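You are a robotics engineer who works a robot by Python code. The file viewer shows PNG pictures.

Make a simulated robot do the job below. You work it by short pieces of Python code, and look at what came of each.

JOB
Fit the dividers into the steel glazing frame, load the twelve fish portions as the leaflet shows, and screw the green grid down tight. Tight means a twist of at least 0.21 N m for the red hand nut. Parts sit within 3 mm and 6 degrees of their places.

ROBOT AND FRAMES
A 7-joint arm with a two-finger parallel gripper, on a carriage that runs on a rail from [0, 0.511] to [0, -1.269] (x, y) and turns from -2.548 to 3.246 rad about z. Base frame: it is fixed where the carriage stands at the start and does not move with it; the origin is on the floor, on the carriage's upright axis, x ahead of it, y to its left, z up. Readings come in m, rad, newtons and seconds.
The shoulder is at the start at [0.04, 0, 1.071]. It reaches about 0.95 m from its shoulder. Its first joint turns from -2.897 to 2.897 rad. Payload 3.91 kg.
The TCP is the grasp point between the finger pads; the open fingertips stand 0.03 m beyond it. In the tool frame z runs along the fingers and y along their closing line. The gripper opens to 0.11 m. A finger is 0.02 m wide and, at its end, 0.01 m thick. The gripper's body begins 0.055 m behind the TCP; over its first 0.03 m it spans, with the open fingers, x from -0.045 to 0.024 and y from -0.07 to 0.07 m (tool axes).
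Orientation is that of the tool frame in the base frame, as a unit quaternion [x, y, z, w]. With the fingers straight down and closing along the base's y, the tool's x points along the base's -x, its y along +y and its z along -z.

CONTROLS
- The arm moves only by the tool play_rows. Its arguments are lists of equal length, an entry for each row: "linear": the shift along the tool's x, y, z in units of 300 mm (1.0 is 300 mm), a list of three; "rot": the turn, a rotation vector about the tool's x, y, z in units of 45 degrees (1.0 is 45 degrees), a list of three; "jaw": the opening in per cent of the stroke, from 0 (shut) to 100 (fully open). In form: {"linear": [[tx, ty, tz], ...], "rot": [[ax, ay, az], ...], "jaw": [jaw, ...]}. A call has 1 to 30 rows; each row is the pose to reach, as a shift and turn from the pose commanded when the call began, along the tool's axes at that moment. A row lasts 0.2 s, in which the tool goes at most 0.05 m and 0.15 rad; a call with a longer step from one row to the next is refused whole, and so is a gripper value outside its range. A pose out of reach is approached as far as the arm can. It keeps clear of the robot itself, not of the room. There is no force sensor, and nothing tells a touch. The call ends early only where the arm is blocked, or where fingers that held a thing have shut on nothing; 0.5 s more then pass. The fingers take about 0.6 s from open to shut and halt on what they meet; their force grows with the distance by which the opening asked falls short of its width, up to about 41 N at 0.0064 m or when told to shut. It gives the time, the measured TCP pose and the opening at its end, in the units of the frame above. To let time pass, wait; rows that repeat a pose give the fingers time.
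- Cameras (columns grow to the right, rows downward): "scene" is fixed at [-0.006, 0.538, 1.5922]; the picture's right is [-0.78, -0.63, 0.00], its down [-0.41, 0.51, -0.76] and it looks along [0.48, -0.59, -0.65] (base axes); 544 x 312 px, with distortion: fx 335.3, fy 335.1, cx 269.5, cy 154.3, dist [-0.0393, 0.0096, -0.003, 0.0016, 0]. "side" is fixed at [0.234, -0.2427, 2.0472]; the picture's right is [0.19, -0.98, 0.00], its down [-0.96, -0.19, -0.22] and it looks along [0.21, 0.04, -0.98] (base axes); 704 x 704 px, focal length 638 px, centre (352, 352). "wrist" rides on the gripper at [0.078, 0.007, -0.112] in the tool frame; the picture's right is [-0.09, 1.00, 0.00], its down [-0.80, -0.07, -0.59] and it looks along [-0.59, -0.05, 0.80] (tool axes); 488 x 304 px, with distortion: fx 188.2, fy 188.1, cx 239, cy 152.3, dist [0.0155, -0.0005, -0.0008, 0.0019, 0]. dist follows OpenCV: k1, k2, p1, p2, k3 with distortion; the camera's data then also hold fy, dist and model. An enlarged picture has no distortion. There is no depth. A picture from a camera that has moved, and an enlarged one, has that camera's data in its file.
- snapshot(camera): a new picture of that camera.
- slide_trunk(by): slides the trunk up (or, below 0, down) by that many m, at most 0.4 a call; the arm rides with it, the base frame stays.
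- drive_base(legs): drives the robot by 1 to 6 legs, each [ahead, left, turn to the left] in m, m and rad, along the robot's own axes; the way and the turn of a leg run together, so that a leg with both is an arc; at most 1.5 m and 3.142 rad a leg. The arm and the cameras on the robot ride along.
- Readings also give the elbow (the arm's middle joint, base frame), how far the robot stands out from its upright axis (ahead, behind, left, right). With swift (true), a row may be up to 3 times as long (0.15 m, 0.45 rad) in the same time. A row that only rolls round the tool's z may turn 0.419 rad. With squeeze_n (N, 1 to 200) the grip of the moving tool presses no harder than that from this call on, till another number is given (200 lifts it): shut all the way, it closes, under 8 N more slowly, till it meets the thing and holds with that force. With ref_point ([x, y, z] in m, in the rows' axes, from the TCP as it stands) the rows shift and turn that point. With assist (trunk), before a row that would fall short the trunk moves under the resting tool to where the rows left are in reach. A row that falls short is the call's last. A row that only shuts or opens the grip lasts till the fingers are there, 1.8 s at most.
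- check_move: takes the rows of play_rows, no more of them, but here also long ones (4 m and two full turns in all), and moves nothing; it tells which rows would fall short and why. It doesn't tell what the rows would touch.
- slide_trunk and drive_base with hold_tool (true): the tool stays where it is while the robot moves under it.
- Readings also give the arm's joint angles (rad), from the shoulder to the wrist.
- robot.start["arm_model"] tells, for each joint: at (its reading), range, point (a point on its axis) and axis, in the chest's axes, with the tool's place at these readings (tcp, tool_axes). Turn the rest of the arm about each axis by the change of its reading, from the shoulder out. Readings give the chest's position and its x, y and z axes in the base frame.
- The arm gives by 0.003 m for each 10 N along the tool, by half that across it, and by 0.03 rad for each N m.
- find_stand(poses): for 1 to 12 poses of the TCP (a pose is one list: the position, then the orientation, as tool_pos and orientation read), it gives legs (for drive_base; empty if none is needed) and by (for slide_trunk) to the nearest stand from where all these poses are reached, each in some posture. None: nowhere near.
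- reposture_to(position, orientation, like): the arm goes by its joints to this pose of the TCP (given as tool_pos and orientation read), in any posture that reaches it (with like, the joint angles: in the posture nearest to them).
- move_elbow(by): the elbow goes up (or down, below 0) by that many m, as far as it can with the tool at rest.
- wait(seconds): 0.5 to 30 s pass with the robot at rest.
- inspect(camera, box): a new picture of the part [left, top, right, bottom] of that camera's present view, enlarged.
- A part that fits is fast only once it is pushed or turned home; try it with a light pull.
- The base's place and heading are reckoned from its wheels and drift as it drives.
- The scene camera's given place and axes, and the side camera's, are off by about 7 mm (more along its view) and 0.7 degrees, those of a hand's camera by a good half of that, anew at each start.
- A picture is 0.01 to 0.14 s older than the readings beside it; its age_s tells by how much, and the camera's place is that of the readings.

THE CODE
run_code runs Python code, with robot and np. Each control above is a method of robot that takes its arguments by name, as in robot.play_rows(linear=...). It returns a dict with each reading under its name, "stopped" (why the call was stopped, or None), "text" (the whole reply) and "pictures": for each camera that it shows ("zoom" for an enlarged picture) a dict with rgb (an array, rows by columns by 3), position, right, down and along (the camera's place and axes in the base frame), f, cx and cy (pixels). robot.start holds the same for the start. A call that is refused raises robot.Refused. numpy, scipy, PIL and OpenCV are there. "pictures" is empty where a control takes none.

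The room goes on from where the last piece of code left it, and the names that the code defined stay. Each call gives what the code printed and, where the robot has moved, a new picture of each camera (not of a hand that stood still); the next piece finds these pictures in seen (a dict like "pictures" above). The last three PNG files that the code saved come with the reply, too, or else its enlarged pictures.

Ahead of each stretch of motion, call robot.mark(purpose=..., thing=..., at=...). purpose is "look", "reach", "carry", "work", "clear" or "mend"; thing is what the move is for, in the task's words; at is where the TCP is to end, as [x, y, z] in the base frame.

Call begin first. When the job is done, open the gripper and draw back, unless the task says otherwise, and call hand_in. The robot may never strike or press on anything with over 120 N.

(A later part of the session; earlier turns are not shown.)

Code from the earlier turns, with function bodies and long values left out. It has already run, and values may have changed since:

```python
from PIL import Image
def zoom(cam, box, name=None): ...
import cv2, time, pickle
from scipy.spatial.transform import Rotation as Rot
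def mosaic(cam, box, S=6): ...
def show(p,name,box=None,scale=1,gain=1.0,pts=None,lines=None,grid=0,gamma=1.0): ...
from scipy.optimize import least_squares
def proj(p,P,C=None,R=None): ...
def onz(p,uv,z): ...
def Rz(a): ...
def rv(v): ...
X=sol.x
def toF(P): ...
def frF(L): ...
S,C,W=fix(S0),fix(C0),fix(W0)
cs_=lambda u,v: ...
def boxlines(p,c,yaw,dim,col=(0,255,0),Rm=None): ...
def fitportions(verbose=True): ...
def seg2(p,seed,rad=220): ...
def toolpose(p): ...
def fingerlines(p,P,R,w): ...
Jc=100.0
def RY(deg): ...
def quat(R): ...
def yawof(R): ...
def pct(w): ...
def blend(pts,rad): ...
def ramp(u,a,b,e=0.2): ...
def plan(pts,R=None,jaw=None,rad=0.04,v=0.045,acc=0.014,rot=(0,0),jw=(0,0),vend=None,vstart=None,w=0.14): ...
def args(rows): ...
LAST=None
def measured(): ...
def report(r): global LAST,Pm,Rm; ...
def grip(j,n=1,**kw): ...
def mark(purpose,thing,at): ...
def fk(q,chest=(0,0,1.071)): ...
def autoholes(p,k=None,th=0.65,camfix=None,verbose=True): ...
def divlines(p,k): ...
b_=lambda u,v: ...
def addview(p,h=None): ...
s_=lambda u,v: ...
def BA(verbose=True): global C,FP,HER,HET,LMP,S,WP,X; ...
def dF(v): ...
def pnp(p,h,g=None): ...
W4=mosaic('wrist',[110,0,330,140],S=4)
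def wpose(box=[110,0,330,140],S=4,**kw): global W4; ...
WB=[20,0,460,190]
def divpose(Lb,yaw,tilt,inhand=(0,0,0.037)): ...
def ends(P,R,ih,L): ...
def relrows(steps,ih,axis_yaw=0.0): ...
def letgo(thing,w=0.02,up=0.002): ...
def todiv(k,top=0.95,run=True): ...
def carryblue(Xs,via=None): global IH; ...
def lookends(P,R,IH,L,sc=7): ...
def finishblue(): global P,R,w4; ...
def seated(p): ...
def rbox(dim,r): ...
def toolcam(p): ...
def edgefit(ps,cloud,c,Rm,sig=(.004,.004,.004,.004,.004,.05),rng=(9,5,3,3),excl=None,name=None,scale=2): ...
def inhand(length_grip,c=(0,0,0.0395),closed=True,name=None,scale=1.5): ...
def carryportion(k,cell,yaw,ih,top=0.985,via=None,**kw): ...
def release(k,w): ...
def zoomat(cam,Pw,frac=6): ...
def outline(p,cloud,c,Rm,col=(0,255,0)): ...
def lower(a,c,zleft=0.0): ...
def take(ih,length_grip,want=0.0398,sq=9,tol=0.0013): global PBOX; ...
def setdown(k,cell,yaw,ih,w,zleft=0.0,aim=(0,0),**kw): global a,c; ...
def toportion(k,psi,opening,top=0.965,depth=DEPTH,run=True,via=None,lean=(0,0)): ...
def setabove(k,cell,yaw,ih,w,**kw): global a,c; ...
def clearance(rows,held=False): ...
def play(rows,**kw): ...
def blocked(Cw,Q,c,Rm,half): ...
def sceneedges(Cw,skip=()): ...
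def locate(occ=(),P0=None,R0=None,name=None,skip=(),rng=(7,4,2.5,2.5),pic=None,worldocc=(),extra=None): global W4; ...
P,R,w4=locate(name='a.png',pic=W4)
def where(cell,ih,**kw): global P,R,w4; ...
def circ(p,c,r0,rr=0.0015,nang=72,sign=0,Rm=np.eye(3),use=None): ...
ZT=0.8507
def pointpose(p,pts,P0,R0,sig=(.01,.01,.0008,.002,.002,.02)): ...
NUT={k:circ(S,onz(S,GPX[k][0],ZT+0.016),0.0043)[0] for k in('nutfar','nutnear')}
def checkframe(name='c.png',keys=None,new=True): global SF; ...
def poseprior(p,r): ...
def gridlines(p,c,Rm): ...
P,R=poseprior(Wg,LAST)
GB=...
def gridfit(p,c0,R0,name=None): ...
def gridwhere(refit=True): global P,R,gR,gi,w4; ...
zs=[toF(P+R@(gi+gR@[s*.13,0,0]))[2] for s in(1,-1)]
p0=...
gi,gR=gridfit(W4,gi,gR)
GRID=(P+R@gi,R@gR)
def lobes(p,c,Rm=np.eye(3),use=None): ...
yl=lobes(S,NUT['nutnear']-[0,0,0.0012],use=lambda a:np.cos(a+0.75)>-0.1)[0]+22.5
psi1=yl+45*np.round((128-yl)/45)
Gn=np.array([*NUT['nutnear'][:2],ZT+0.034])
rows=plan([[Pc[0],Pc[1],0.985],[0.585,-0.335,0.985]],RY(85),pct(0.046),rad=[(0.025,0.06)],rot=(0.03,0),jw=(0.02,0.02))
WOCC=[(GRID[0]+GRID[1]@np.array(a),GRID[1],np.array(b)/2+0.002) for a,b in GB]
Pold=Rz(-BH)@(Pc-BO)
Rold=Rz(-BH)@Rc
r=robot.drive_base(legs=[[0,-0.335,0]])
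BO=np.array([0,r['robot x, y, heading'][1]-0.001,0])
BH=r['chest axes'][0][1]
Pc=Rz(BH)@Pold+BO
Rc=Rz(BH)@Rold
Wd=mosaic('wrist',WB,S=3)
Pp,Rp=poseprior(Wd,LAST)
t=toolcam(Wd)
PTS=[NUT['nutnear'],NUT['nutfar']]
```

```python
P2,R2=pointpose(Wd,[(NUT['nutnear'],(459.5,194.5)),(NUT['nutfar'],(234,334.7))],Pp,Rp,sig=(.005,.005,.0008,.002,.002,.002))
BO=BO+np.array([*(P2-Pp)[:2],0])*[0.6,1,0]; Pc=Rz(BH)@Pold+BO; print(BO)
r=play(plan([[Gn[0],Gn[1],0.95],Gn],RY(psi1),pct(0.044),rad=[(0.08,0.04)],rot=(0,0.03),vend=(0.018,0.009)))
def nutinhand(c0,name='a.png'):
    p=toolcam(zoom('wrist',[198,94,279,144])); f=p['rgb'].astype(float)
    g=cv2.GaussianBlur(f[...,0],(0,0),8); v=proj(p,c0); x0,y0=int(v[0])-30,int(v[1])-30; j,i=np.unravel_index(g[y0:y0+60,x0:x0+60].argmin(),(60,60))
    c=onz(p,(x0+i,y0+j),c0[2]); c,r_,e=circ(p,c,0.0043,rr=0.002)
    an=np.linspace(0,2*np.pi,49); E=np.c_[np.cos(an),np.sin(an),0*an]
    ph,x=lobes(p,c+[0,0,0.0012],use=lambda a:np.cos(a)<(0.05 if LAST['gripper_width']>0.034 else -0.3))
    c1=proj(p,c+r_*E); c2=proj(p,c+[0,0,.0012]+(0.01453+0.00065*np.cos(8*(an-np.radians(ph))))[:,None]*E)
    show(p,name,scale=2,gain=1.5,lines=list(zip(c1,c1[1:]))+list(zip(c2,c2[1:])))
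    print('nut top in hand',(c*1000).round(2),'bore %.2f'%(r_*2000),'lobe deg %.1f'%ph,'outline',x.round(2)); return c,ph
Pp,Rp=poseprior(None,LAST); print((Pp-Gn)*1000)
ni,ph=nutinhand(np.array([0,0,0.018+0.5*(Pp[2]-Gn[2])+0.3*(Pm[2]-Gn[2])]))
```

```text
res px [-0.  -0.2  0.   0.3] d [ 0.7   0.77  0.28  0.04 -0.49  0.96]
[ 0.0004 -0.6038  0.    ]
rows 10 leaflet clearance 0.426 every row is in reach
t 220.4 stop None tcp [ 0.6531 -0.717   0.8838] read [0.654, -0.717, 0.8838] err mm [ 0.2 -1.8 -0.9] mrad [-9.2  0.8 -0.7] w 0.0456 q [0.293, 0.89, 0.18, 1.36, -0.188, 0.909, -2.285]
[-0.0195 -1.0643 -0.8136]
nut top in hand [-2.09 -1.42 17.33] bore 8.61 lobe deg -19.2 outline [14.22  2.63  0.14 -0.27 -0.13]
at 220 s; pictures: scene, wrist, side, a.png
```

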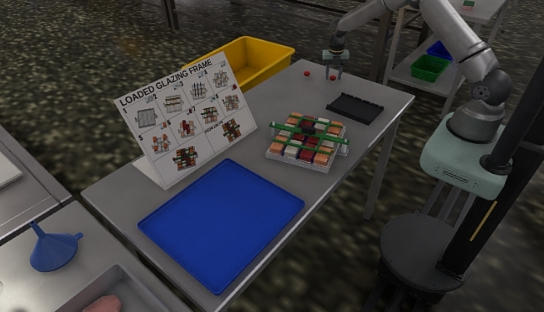

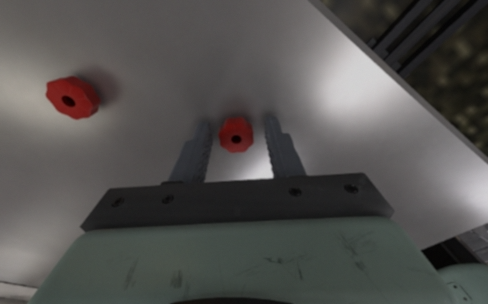

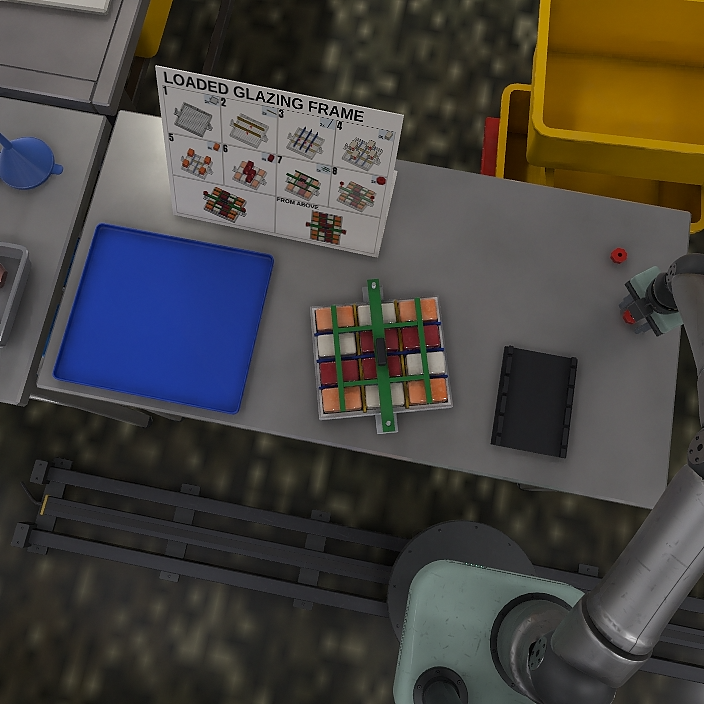

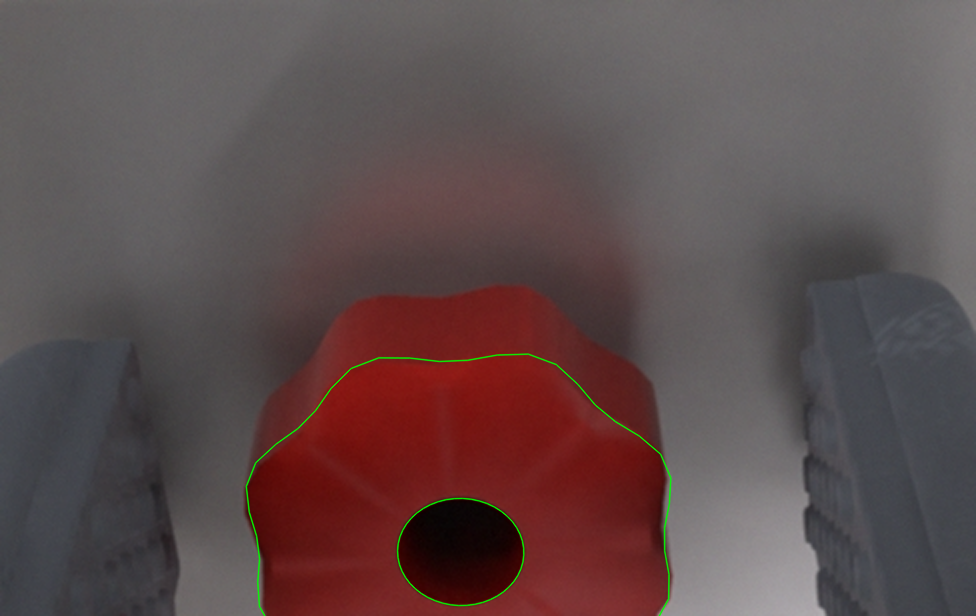

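```python
def nutinhand(c0,name='a.png'):
    p=toolcam(zoom('wrist',[198,107,279,157])); f=p['rgb'].astype(float)
    g=cv2.GaussianBlur(f[...,0]-f[...,1],(0,0),10); v=proj(p,c0); x0,y0=int(v[0])-30,int(v[1])-30; j,i=np.unravel_index(g[y0:y0+60,x0:x0+60].argmin(),(60,60))
    c=onz(p,(x0+i,y0+j),c0[2]); c,r_,e=circ(p,c,0.0043,rr=0.0025); c,r_,e=circ(p,c,0.0043,rr=0.001)
    an=np.linspace(0,2*np.pi,97); E=np.c_[np.cos(an),np.sin(an),0*an]
    ph,x=lobes(p,c+[0,0,0.0012],use=lambda a:np.cos(a)<(0.05 if LAST['gripper_width']>0.034 else -0.3))
    c1=proj(p,c+r_*E); c2=proj(p,c+[0,0,.0012]+(0.01453+0.00065*np.cos(8*(an-np.radians(ph))))[:,None]*E)
    show(p,name,scale=2,gain=1.5,lines=list(zip(c1,c1[1:]))+list(zip(c2,c2[1:])))
    print('nut top in hand',(c*1000).round(2),'bore %.2f'%(r_*2000),'lobe deg %.1f'%ph,'outline',x.round(2)); return c,ph
ni,ph=nutinhand(ni)
print('tilt by joints',Rot.from_matrix(Rp@Rc.T).as_rotvec()*1000)
p=Pc+Rc@np.array([0.8*ni[0],0.8*ni[1],0])
r=play([(p,Rc,pct(0.036))]); ni,ph=nutinhand(ni*[0,0,1])
if np.hypot(*ni[:2])<0.0011:
    r=grip(0,squeeze_n=14); ni,ph=nutinhand(ni)
print(poseprior(None,LAST)[0]-Gn)
```

```text
nut top in hand [-2.1  -1.44 17.33] bore 8.60 lobe deg 22.2 outline [14.41 -0.19 -0.07 -0.66  0.03]
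tilt by joints [-8.0412  2.2032  0.0598]
t 221.0 stop None tcp [ 0.6532 -0.7141  0.8846] read [0.6528, -0.714, 0.8839] err mm [ 0.4 -0.9 -0.1] mrad [-7.4  1.2 -0.3] w 0.0354 q [0.29, 0.888, 0.18, 1.361, -0.188, 0.909, -2.281]
nut top in hand [ 0.32  0.42 17.33] bore 8.58 lobe deg 22.2 outline [14.32 -0.22 -0.05 -0.65  0.02]
t 222.0 stop None tcp [ 0.6532 -0.7141  0.8846] read [0.6528, -0.714, 0.8839] err mm [ 0.4 -0.9 -0.1] mrad [-7.3  1.3 -0.4] w 0.0268 q [0.29, 0.888, 0.18, 1.361, -0.188, 0.909, -2.281]
nut top in hand [ 0.3   0.06 17.33] bore 8.59 lobe deg -22.4 outline [14.18 -0.4  -0.12 -0.63 -0.01]
[0.0003 0.0008 0.0001]
at 222 s; pictures: scene, wrist, side, a.png
```

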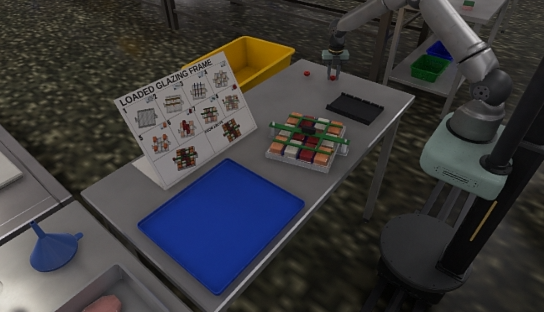

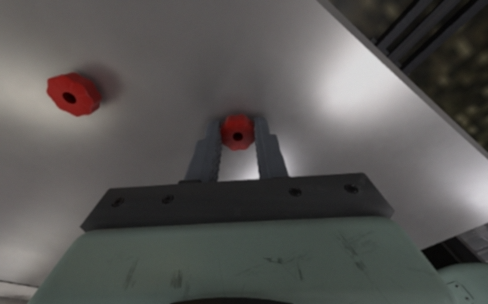

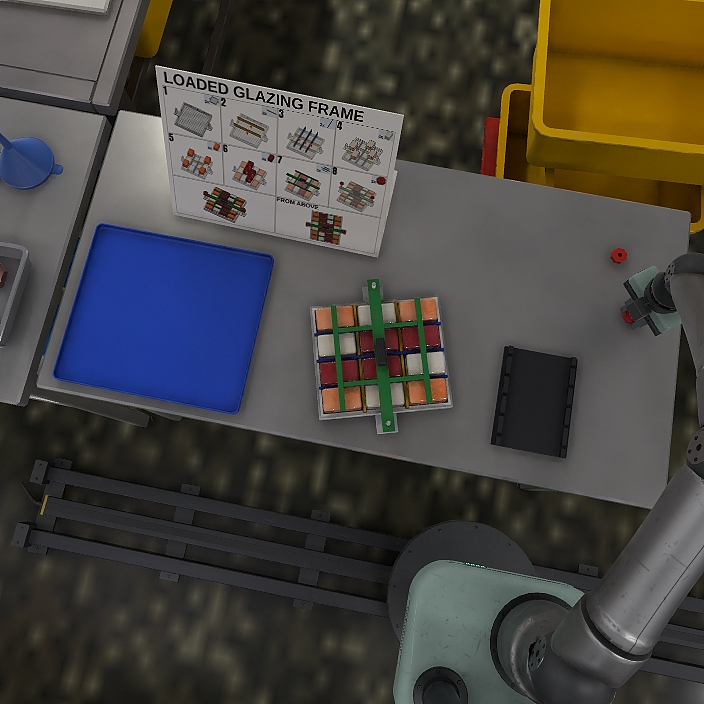

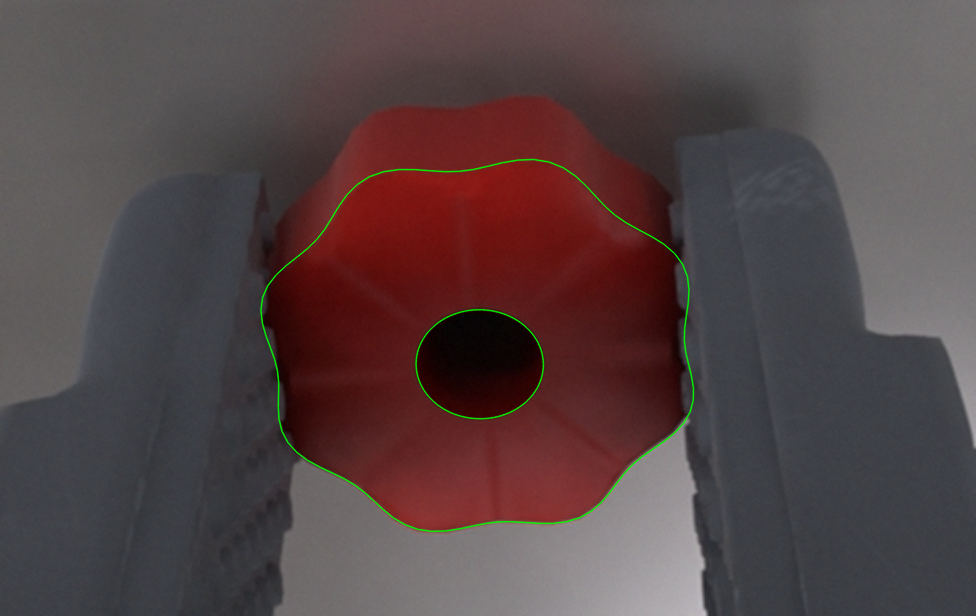

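```python
ni=np.array([0.0001,0.0,0.0177]); nb=ni+[0,0,0.016]
OFFN=np.array([-0.0003,-0.0005,-0.0003])
def carrynut(s,psi,top=0.985):
    Rh=RY(psi); Ph=frF([s*0.13,0,0.058])-Rh@nb-OFFN
    mark('carry','red hand nut',Ph-[0,0,0.006])
    return play(plan([[Pc[0],Pc[1],top],[Ph[0],Ph[1],0.985],Ph],Rh,rad=[(top-Pc[2]-0.012,0.12),(0.08,0.03)],rot=(0.03,0.03),vstart=(0.006,0.012),vend=(0.01,0.005)))
r=carrynut(1,198); print(r['text'])
def gridedges(Cw):
    E=[]
    for yc,hw,hl in((0,.011,.142),(.079,.005,.098),(-.079,.005,.098)):
        for s in(-1,1): E+=[([u,yc+s*hw,0],[1,0,0],[0,s,0]) for u in np.arange(-hl,hl,.002) if abs(abs(u)-.051)>.009 and (yc or abs(u)>.045)]
        for s in(-1,1): E+=[([s*(hl+.002),yc+u,0],[0,1,0],[s,0,0]) for u in np.arange(-hw+.002,hw-.0015,.0005)]
    Q,Tn,N=[np.array([e[i] for e in E],float) for i in range(3)]
    Cl=(Cw-GRID[0])@GRID[1]; Q[:,2]=np.where(((Cl-Q)*N).sum(1)>0,0,0.005)
    return Q@GRID[1].T+GRID[0],Tn@GRID[1].T
def nutlines(z,top,Rm):
    an=np.linspace(0,2*np.pi,65); E=np.c_[np.cos(an),np.sin(an),0*an]; L=[]
    rr=(0.01445-0.00065*np.cos(8*an))[:,None]
    for c in (0.0043*E,rr*E+[0,0,.0012],0.0088*E+[0,0,.016]):
        u=proj(z,top+c@Rm.T); L+=[(a,b,(0,255,255)) for a,b in zip(u,u[1:])]
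    return L
def nutwhere(s,pics=True):
    global P,R,w4
    Pp,Rp=poseprior(None,LAST)
    P,R,w4=locate(occ=[(ni+[0,0,0.012],[.018,.018,.016])],P0=Pp,R0=Rp,worldocc=WOCC,extra=gridedges,name='b.png',rng=(10,6,3,2.5))
    a=toF(P+R@nb)-[s*.13,0,0]; c=toF(Pc+OFFN+Rc@nb)-[s*.13,0,0]
    print('nut bottom seen',(a*1000).round(2),'cmd',(c*1000).round(2),'joints',((toF(Pp+Rp@nb)-[s*.13,0,0])*1000).round(2),'yaw lag mrad seen %.1f joints %.1f'%(Rot.from_matrix(R@Rc.T).as_rotvec()[2]*1000,Rot.from_matrix(Rp@Rc.T).as_rotvec()[2]*1000))
    if pics:
        row=[]
        for cam in('side','scene'):
            z=zoomat(cam,P+R@nb); v=proj(z,P+R@nb); hw=70 if cam=='side' else 50
            row.append(show(z,None,[int(v[0])-hw,int(v[1])-hw,int(v[0])+hw,int(v[1])+hw],350/hw,gain=1.8,lines=nutlines(z,P+R@ni,R)))
        Image.fromarray(np.hstack(row)).save('c.png')
    return a,c
a,c=nutwhere(1); nutinhand(ni)
```

```text
rows 18 leaflet clearance 0.050 every row is in reach
t 225.9 stop None tcp [ 0.6046 -0.2162  0.9457] read [0.6058, -0.216, 0.9437] err mm [-0.4  0.3 -2.5] mrad [-7.1  7.1  1.7] w 0.0268 q [-0.384, 1.033, 0.485, 0.963, -0.44, 1.243, -2.651]
time: 225.9
tool_pos: [0.6058, -0.216, 0.9437]
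orientation: [0.988, 0.157, -0.003, 0.003]
gripper_width: 0.0268
joint angles: [-0.384, 1.033, 0.485, 0.963, -0.44, 1.243, -2.651]
elbow: [0.3508, -0.4553, 1.2377]
joints allow a turn about the tool's z of: [6.109, -0.349]
trunk travel left (down, up): [-0.516, 0.074]
robot x, y, heading: [0.0009, -0.6031, 0.005]
stands out: [0.709, 0.209, 1.325, 0.875]
chest position: [0.0005, -0.6042, 1.0711]
chest axes: [[1.0, 0.0039, -0.0001], [-0.0039, 1.0, 0.0], [0.0001, 0.0, 1.0]]
edges 154 med 0.27 in 0.92 tcp in frame [131.21   0.01  89.59] yaw -178.26 tilt [-2.4 -7.5] vs cmd [ 0.96 -0.11 -2.41]
nut bottom seen [ 1.24 -0.24 55.89] cmd [ 0.  0. 58.] joints [ 0.39 -0.34 55.21] yaw lag mrad seen 4.8 joints 1.2
nut top in hand [ 0.1   0.05 17.7 ] bore 8.62 lobe deg -22.3 outline [14.19 -0.5  -0.1  -0.65 -0.01]
at 226 s; pictures: scene, wrist, side, b.png, c.png, a.png
```

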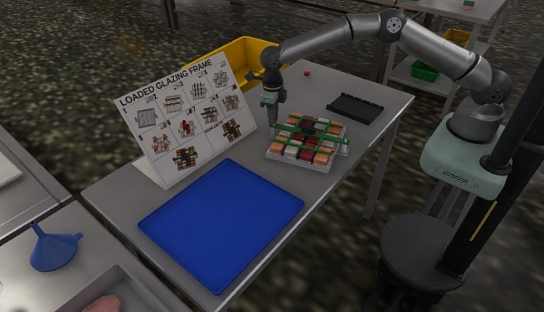

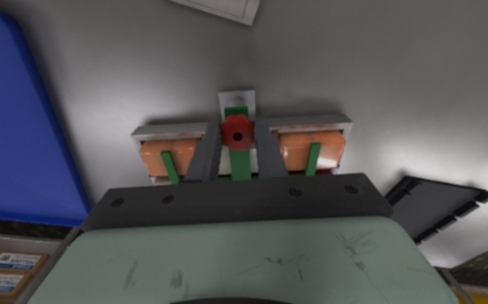

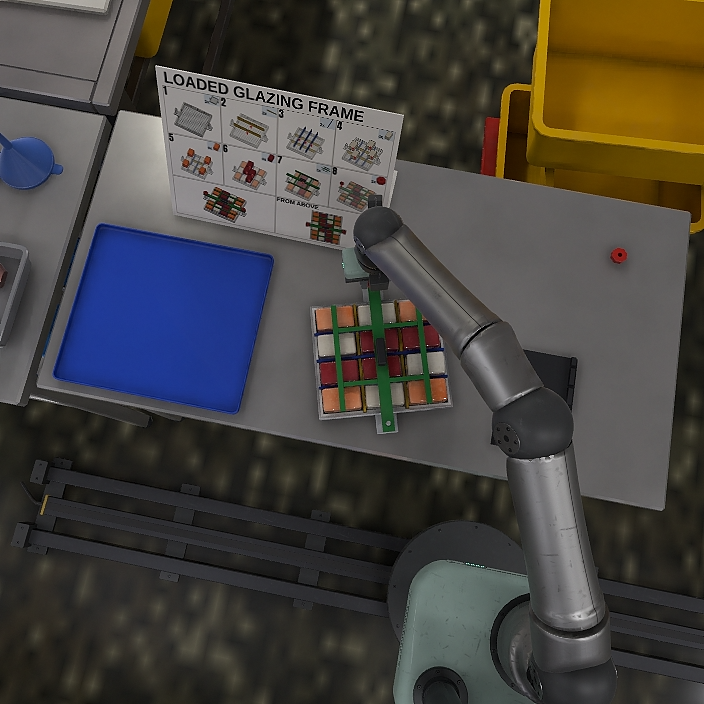

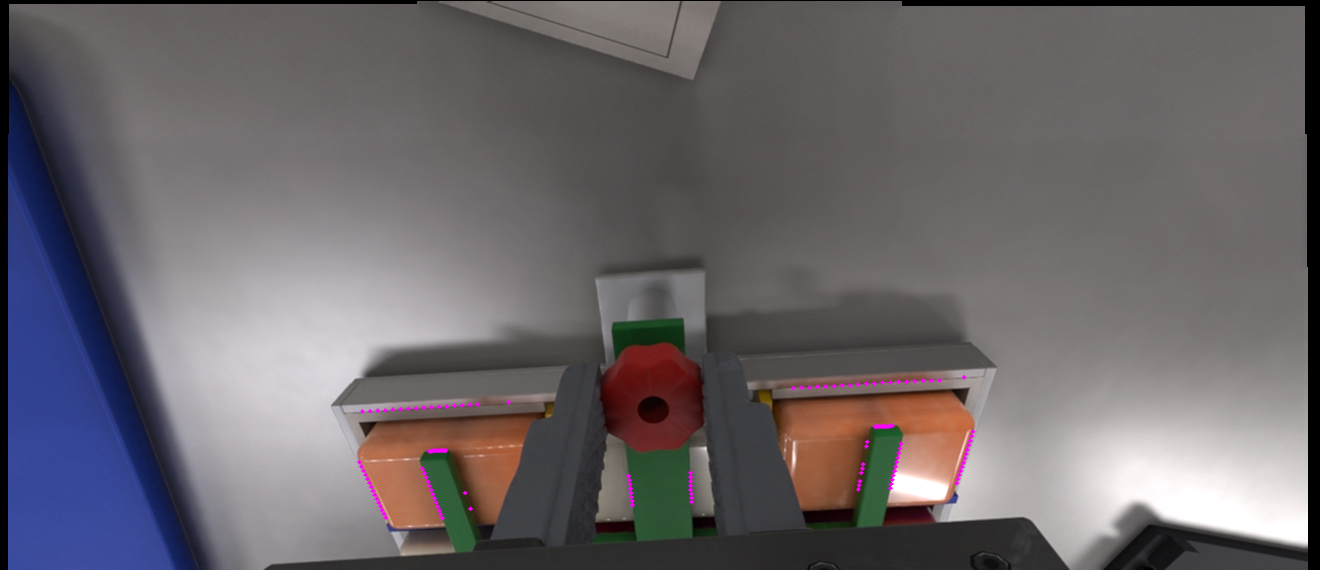

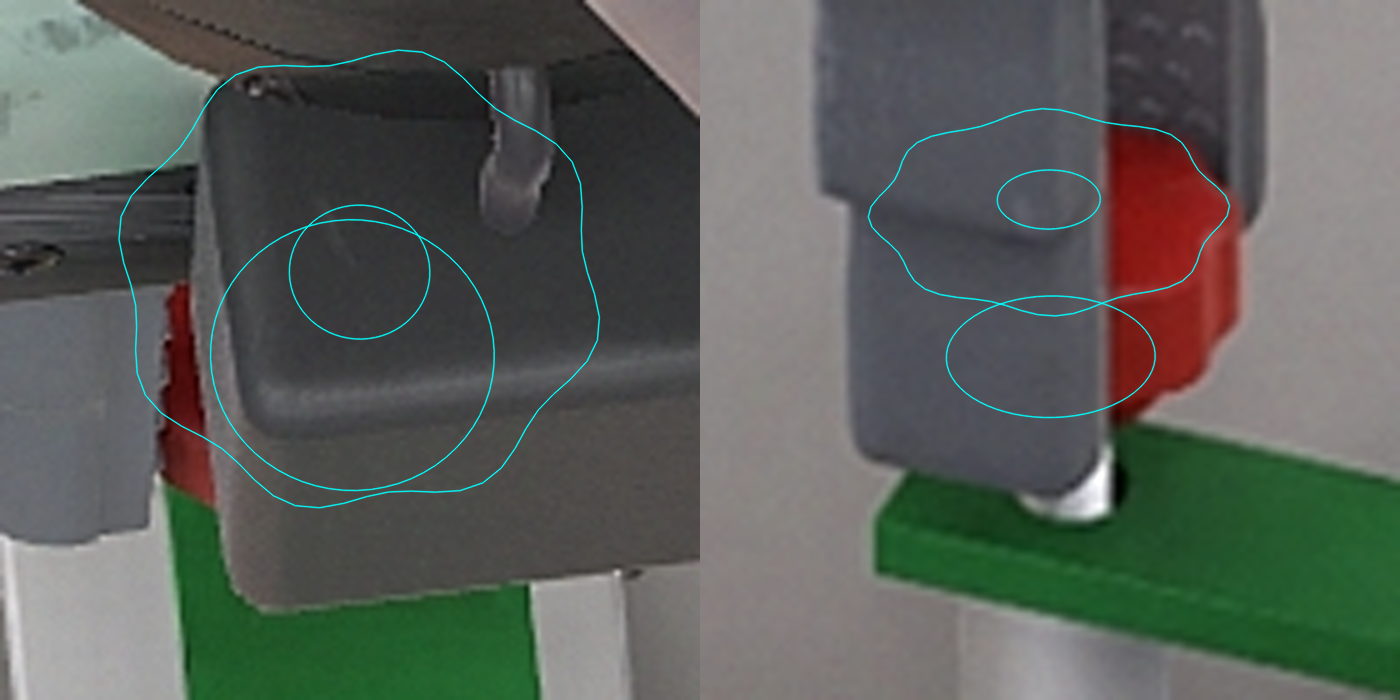

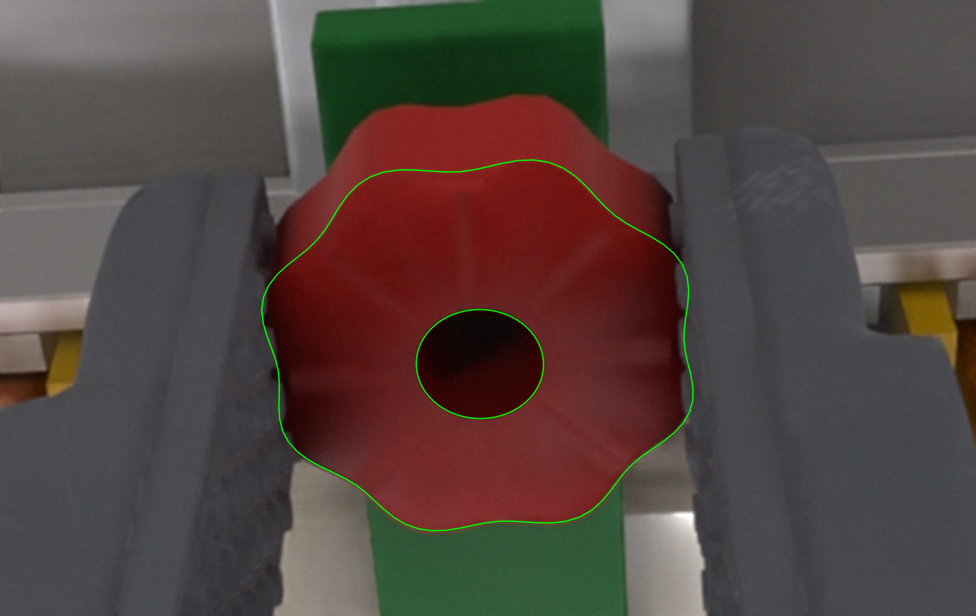

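```python
def nutwhere(s,pics=True):
    global P,R,w4
    Pp,Rp=poseprior(None,LAST)
    P,R,w4=locate(occ=[(ni+[0,0,0.006],[.0155,.016,.006])],P0=Pp,R0=Rp,worldocc=WOCC+[(frF([s*.13,0,.048]),np.eye(3),[.005,.005,.006])],extra=gridedges,name='b.png',rng=(10,6,3,2.5))
    a=toF(P+R@nb)-[s*.13,0,0]; c=toF(Pc+OFFN+Rc@nb)-[s*.13,0,0]
    print('nut bottom seen',(a*1000).round(2),'cmd',(c*1000).round(2),'joints',((toF(Pp+Rp@nb)-[s*.13,0,0])*1000).round(2),'yaw lag mrad seen %.1f joints %.1f'%(Rot.from_matrix(R@Rc.T).as_rotvec()[2]*1000,Rot.from_matrix(Rp@Rc.T).as_rotvec()[2]*1000))
    if pics:
        row=[]
        for cam in('side','scene'):
            z=zoomat(cam,frF([s*.13,0,.05])); v=proj(z,frF([s*.13,0,.05])); hw=70 if cam=='side' else 50
            row.append(show(z,None,[int(v[0])-hw,int(v[1])-hw,int(v[0])+hw,int(v[1])+hw],350/hw,gain=1.8,lines=nutlines(z,P+R@ni,R)))
        Image.fromarray(np.hstack(row)).save('c.png')
    return a,c
p0=Pc.copy()
r=play([(p0+dF([-0.0001,0.0001,-0.002]),Rc,0),(p0+dF([-0.0001,0.0001,-0.0045]),Rc,0),(p0+dF([-0.0001,0.0001,-0.006]),Rc,0)])
a,c=nutwhere(1); nutinhand(ni)
```

```text
t 226.7 stop None tcp [ 0.6041 -0.2158  0.9395] read [0.605, -0.2164, 0.9395] err mm [-0.8  0.7 -2.7] mrad [-1.9  7.3  2.6] w 0.0269 q [-0.382, 1.038, 0.485, 0.969, -0.44, 1.23, -2.649]
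edges 138 med 0.24 in 0.87 tcp in frame [125.9    0.65  92.38] yaw -178.21 tilt [153.6  -8.7] vs cmd [-4.19 -1.08  6.38]
nut bottom seen [ 1.18  0.36 59.1 ] cmd [-0.1  0.1 52. ] joints [ 0.64 -0.08 49.94] yaw lag mrad seen 5.6 joints -0.4
nut top in hand [ 0.02 -0.01 17.7 ] bore 8.57 lobe deg -22.5 outline [14.27 -0.24 -0.01 -0.64 -0.  ]
at 227 s; pictures: scene, wrist, side, b.png, c.png, a.png
```

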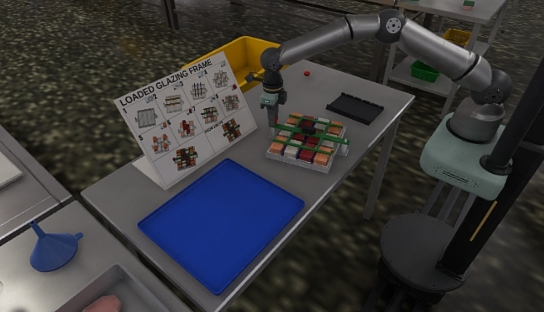

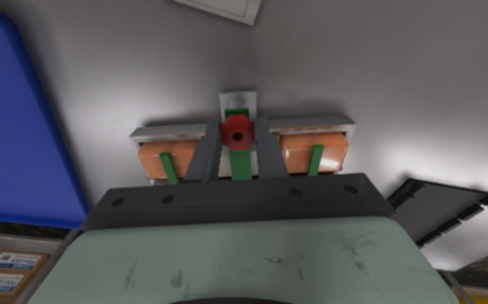

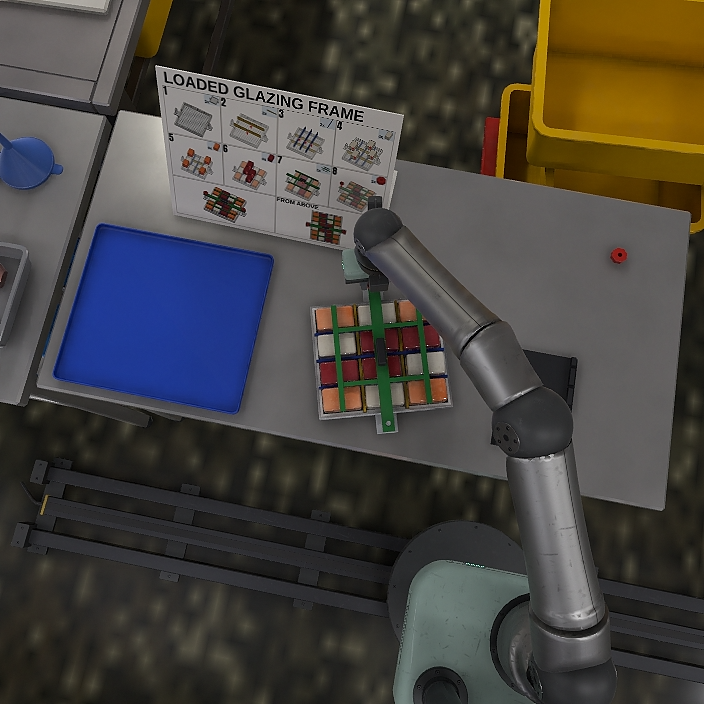

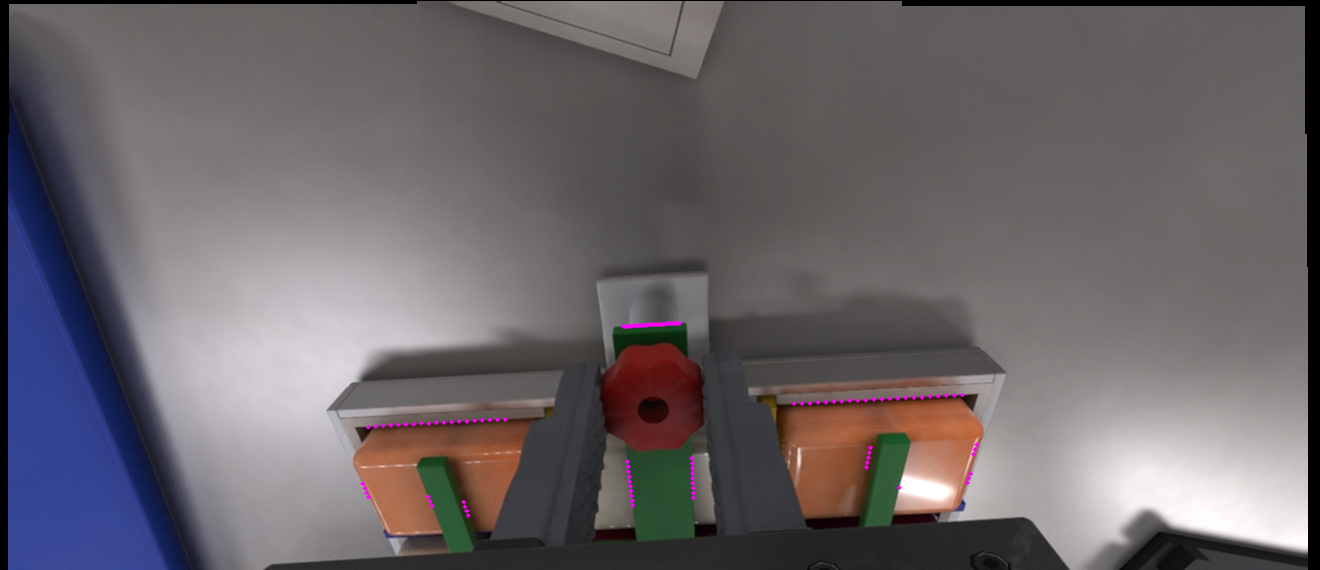

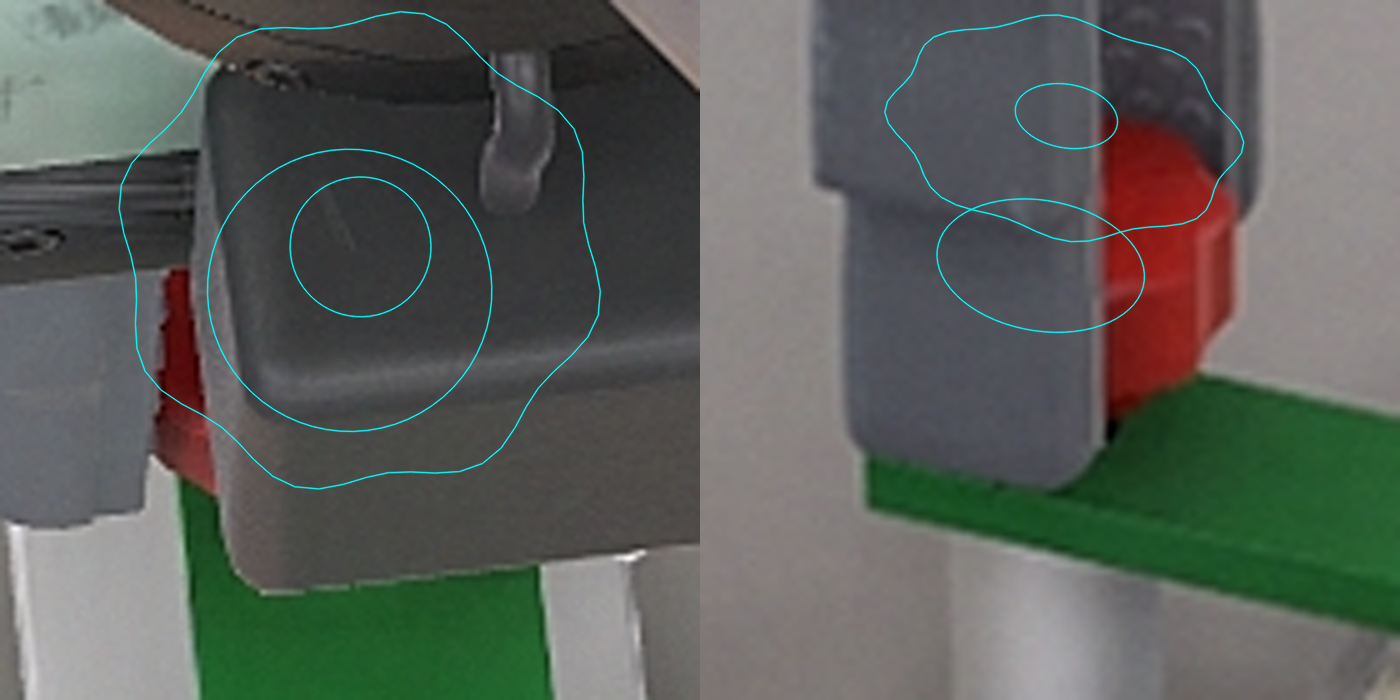

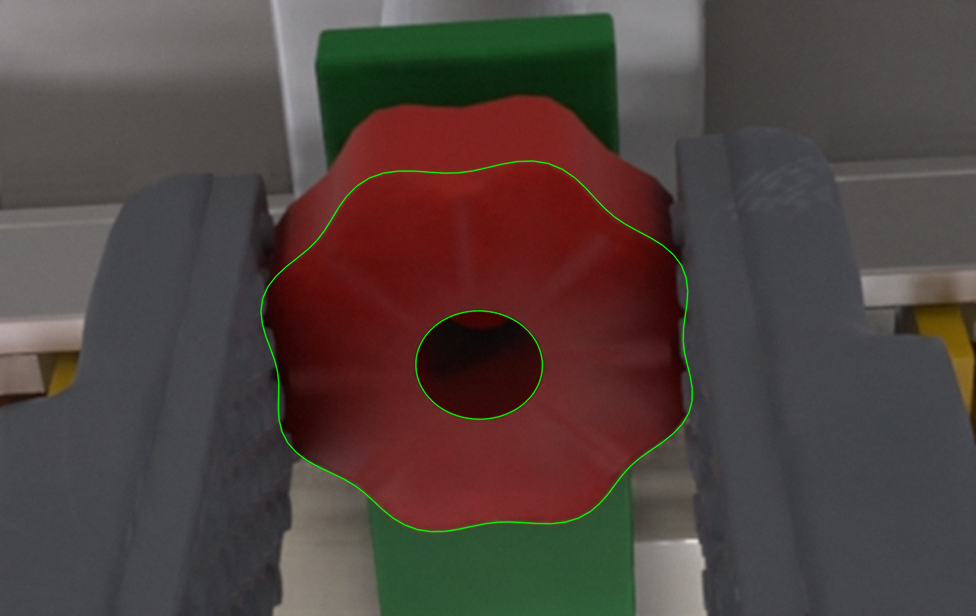

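```python
Rc=rv([-0.0048,0.0045,0])@Rc; Pc=Pc+[0.0003,-0.0002,-0.0024]; OFFN=np.zeros(3)
def nutstate(s,name='c.png'):
    Pp,Rp=poseprior(None,LAST); Rr=Rot.from_quat(LAST['orientation']).as_matrix()
    z_=(Pp[2]+Pm[2]+LAST['tool_pos'][2])/3-nb[2]-X[20]
    lag=[Rot.from_matrix(Q@Rc.T).as_rotvec()[2]*1000 for Q in (Rp,Rr,Rm)]
    print('   nut bottom joints',((toF(Pp+Rp@nb)-[s*.13,0,0])*1000).round(2),'mean z %.2f'%(z_*1000),'cmd',((toF(Pc+Rc@nb)-[s*.13,0,0])*1000).round(2),'psi %.1f'%yawof(Rc),'yaw lag mrad',np.round(lag,1))
    if name:
        row=[]
        for cam in('side','scene'):
            z=zoomat(cam,frF([s*.13,0,.05])); v=proj(z,frF([s*.13,0,.05])); hw=70 if cam=='side' else 50
            row.append(show(z,None,[int(v[0])-hw,int(v[1])-hw,int(v[0])+hw,int(v[1])+hw],350/hw,gain=1.8,lines=nutlines(z,Pp+Rp@ni,Rp)))
        Image.fromarray(np.hstack(row)).save(name)
    return z_
def onstud(s,z,psi,dxy=(0,0)):
    R_=RY(psi); return frF([s*.13+dxy[0],dxy[1],z])-R_@nb,R_
r=play([(*onstud(1,0.048,198,(0.0001,0)),0),(*onstud(1,0.0463,198,(0.0001,0)),0),(*onstud(1,0.0452,198,(0.0001,0)),0)])
nutstate(1); nutinhand(ni)
```

```text
t 227.5 stop None tcp [ 0.6044 -0.2166  0.9396] read [0.6048, -0.2166, 0.9394] err mm [-0.4  0.5  4.5] mrad [ 5.2 -0.6  1.8] w 0.0268 q [-0.377, 1.033, 0.487, 0.981, -0.44, 1.215, -2.648]
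   nut bottom joints [ 1.21 -0.31 49.71] mean z 49.66 cmd [ 0.1 -0.  45.2] psi -162.0 yaw lag mrad [-0.5  1.   1.8]
nut top in hand [ 0.04 -0.03 17.7 ] bore 8.60 lobe deg -22.4 outline [14.21 -0.42  0.02 -0.63 -0.01]
at 228 s; pictures: scene, wrist, side, c.png, a.png
```

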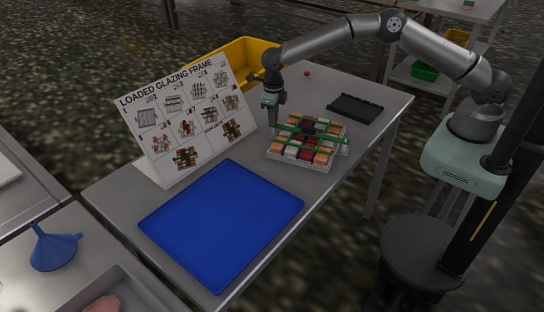

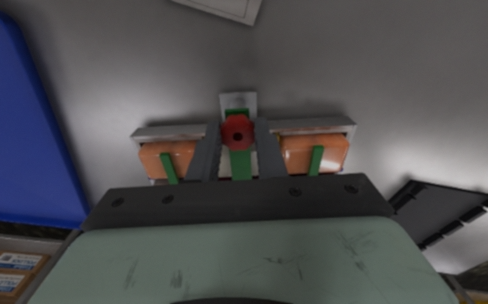

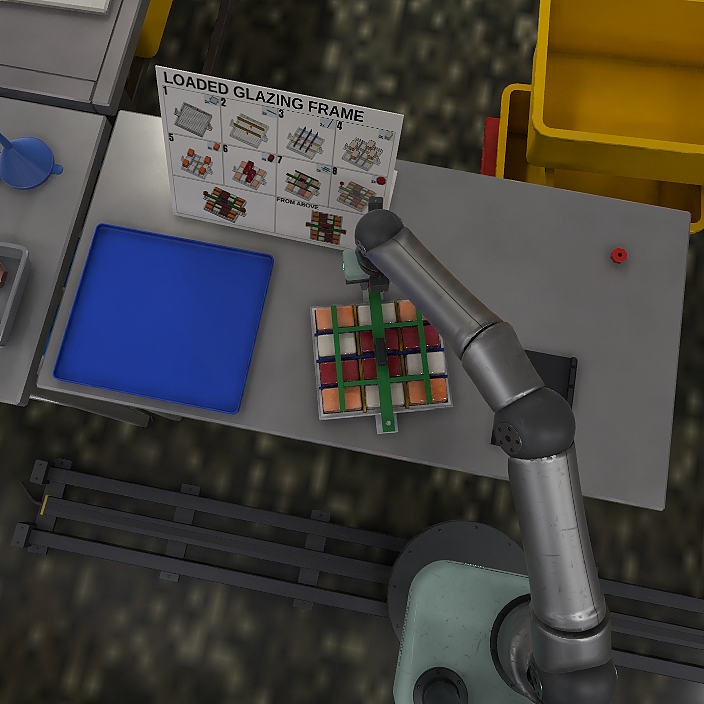

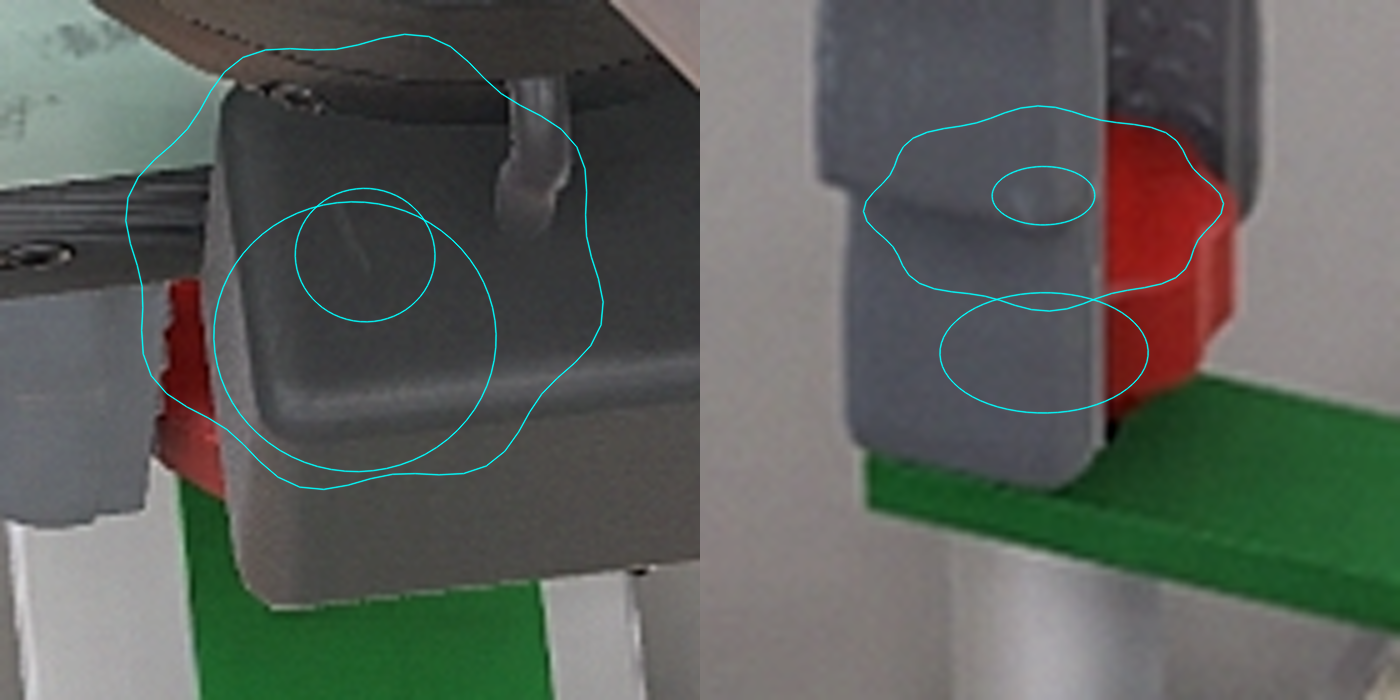

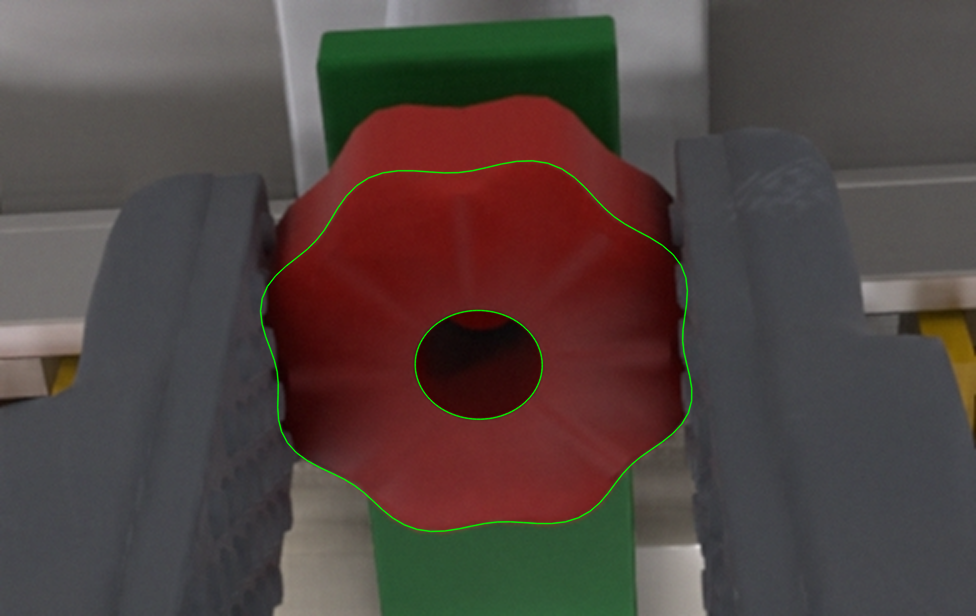

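```python
def roll(deg,dz=0.0,jaw=None,wmax=0.40,acc=0.13,dxy=(0,0),**kw):
    """turn about the tool's z (clockwise from above if deg>0); dz: shift up, made in the first small row"""
    global Pc,Rc,Jc
    A=abs(np.radians(deg)); n=1
    while True:
        st=np.minimum(wmax,acc*np.minimum(np.arange(1,n+1),np.arange(n,0,-1)))
        if st.sum()>=A-1e-9: break
        n+=1
    an=np.cumsum(st)*A/st.sum()*np.sign(deg); sh=dF([dxy[0],dxy[1],dz]); j=Jc if jaw is None else jaw
    a_=dict(linear=[(Rc.T@sh/0.3).tolist()]*n,rot=[[0,0,float(t/(np.pi/4))] for t in an],jaw=[float(j)]*n)
    t=robot.check_move(**a_)['text']; assert t.startswith('every row'),t
    r=robot.play_rows(**a_,**kw); Pc=Pc+sh; Rc=Rc@Rz(an[-1]); Jc=j; report(r)
    if r['stopped']: print(r['text']); raise RuntimeError('stopped')
    return r
mark('work','red hand nut',onstud(1,0.0432,0)[0])
r=roll(180,dz=0.0015,dxy=(0.0005,0))
nutstate(1); nutinhand(ni)
```

```text
t 229.9 stop None tcp [ 0.6052 -0.2168  0.9388] read [0.6049, -0.216, 0.9387] err mm [-0.   0.1  2.2] mrad [ 2.8  0.7 -0.4] w 0.0268 q [-0.661, 0.993, -0.141, 0.983, 0.133, 1.175, 0.222]
   nut bottom joints [-0.26  0.61 47.5 ] mean z 48.43 cmd [ 0.4  -0.01 46.7 ] psi 18.0 yaw lag mrad [-0.5 -2.9 -0.4]
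nut top in hand [-0.23  0.02 17.7 ] bore 8.65 lobe deg 22.2 outline [14.32 -0.25 -0.04 -0.64  0.02]
at 230 s; pictures: scene, wrist, side, c.png, a.png
```

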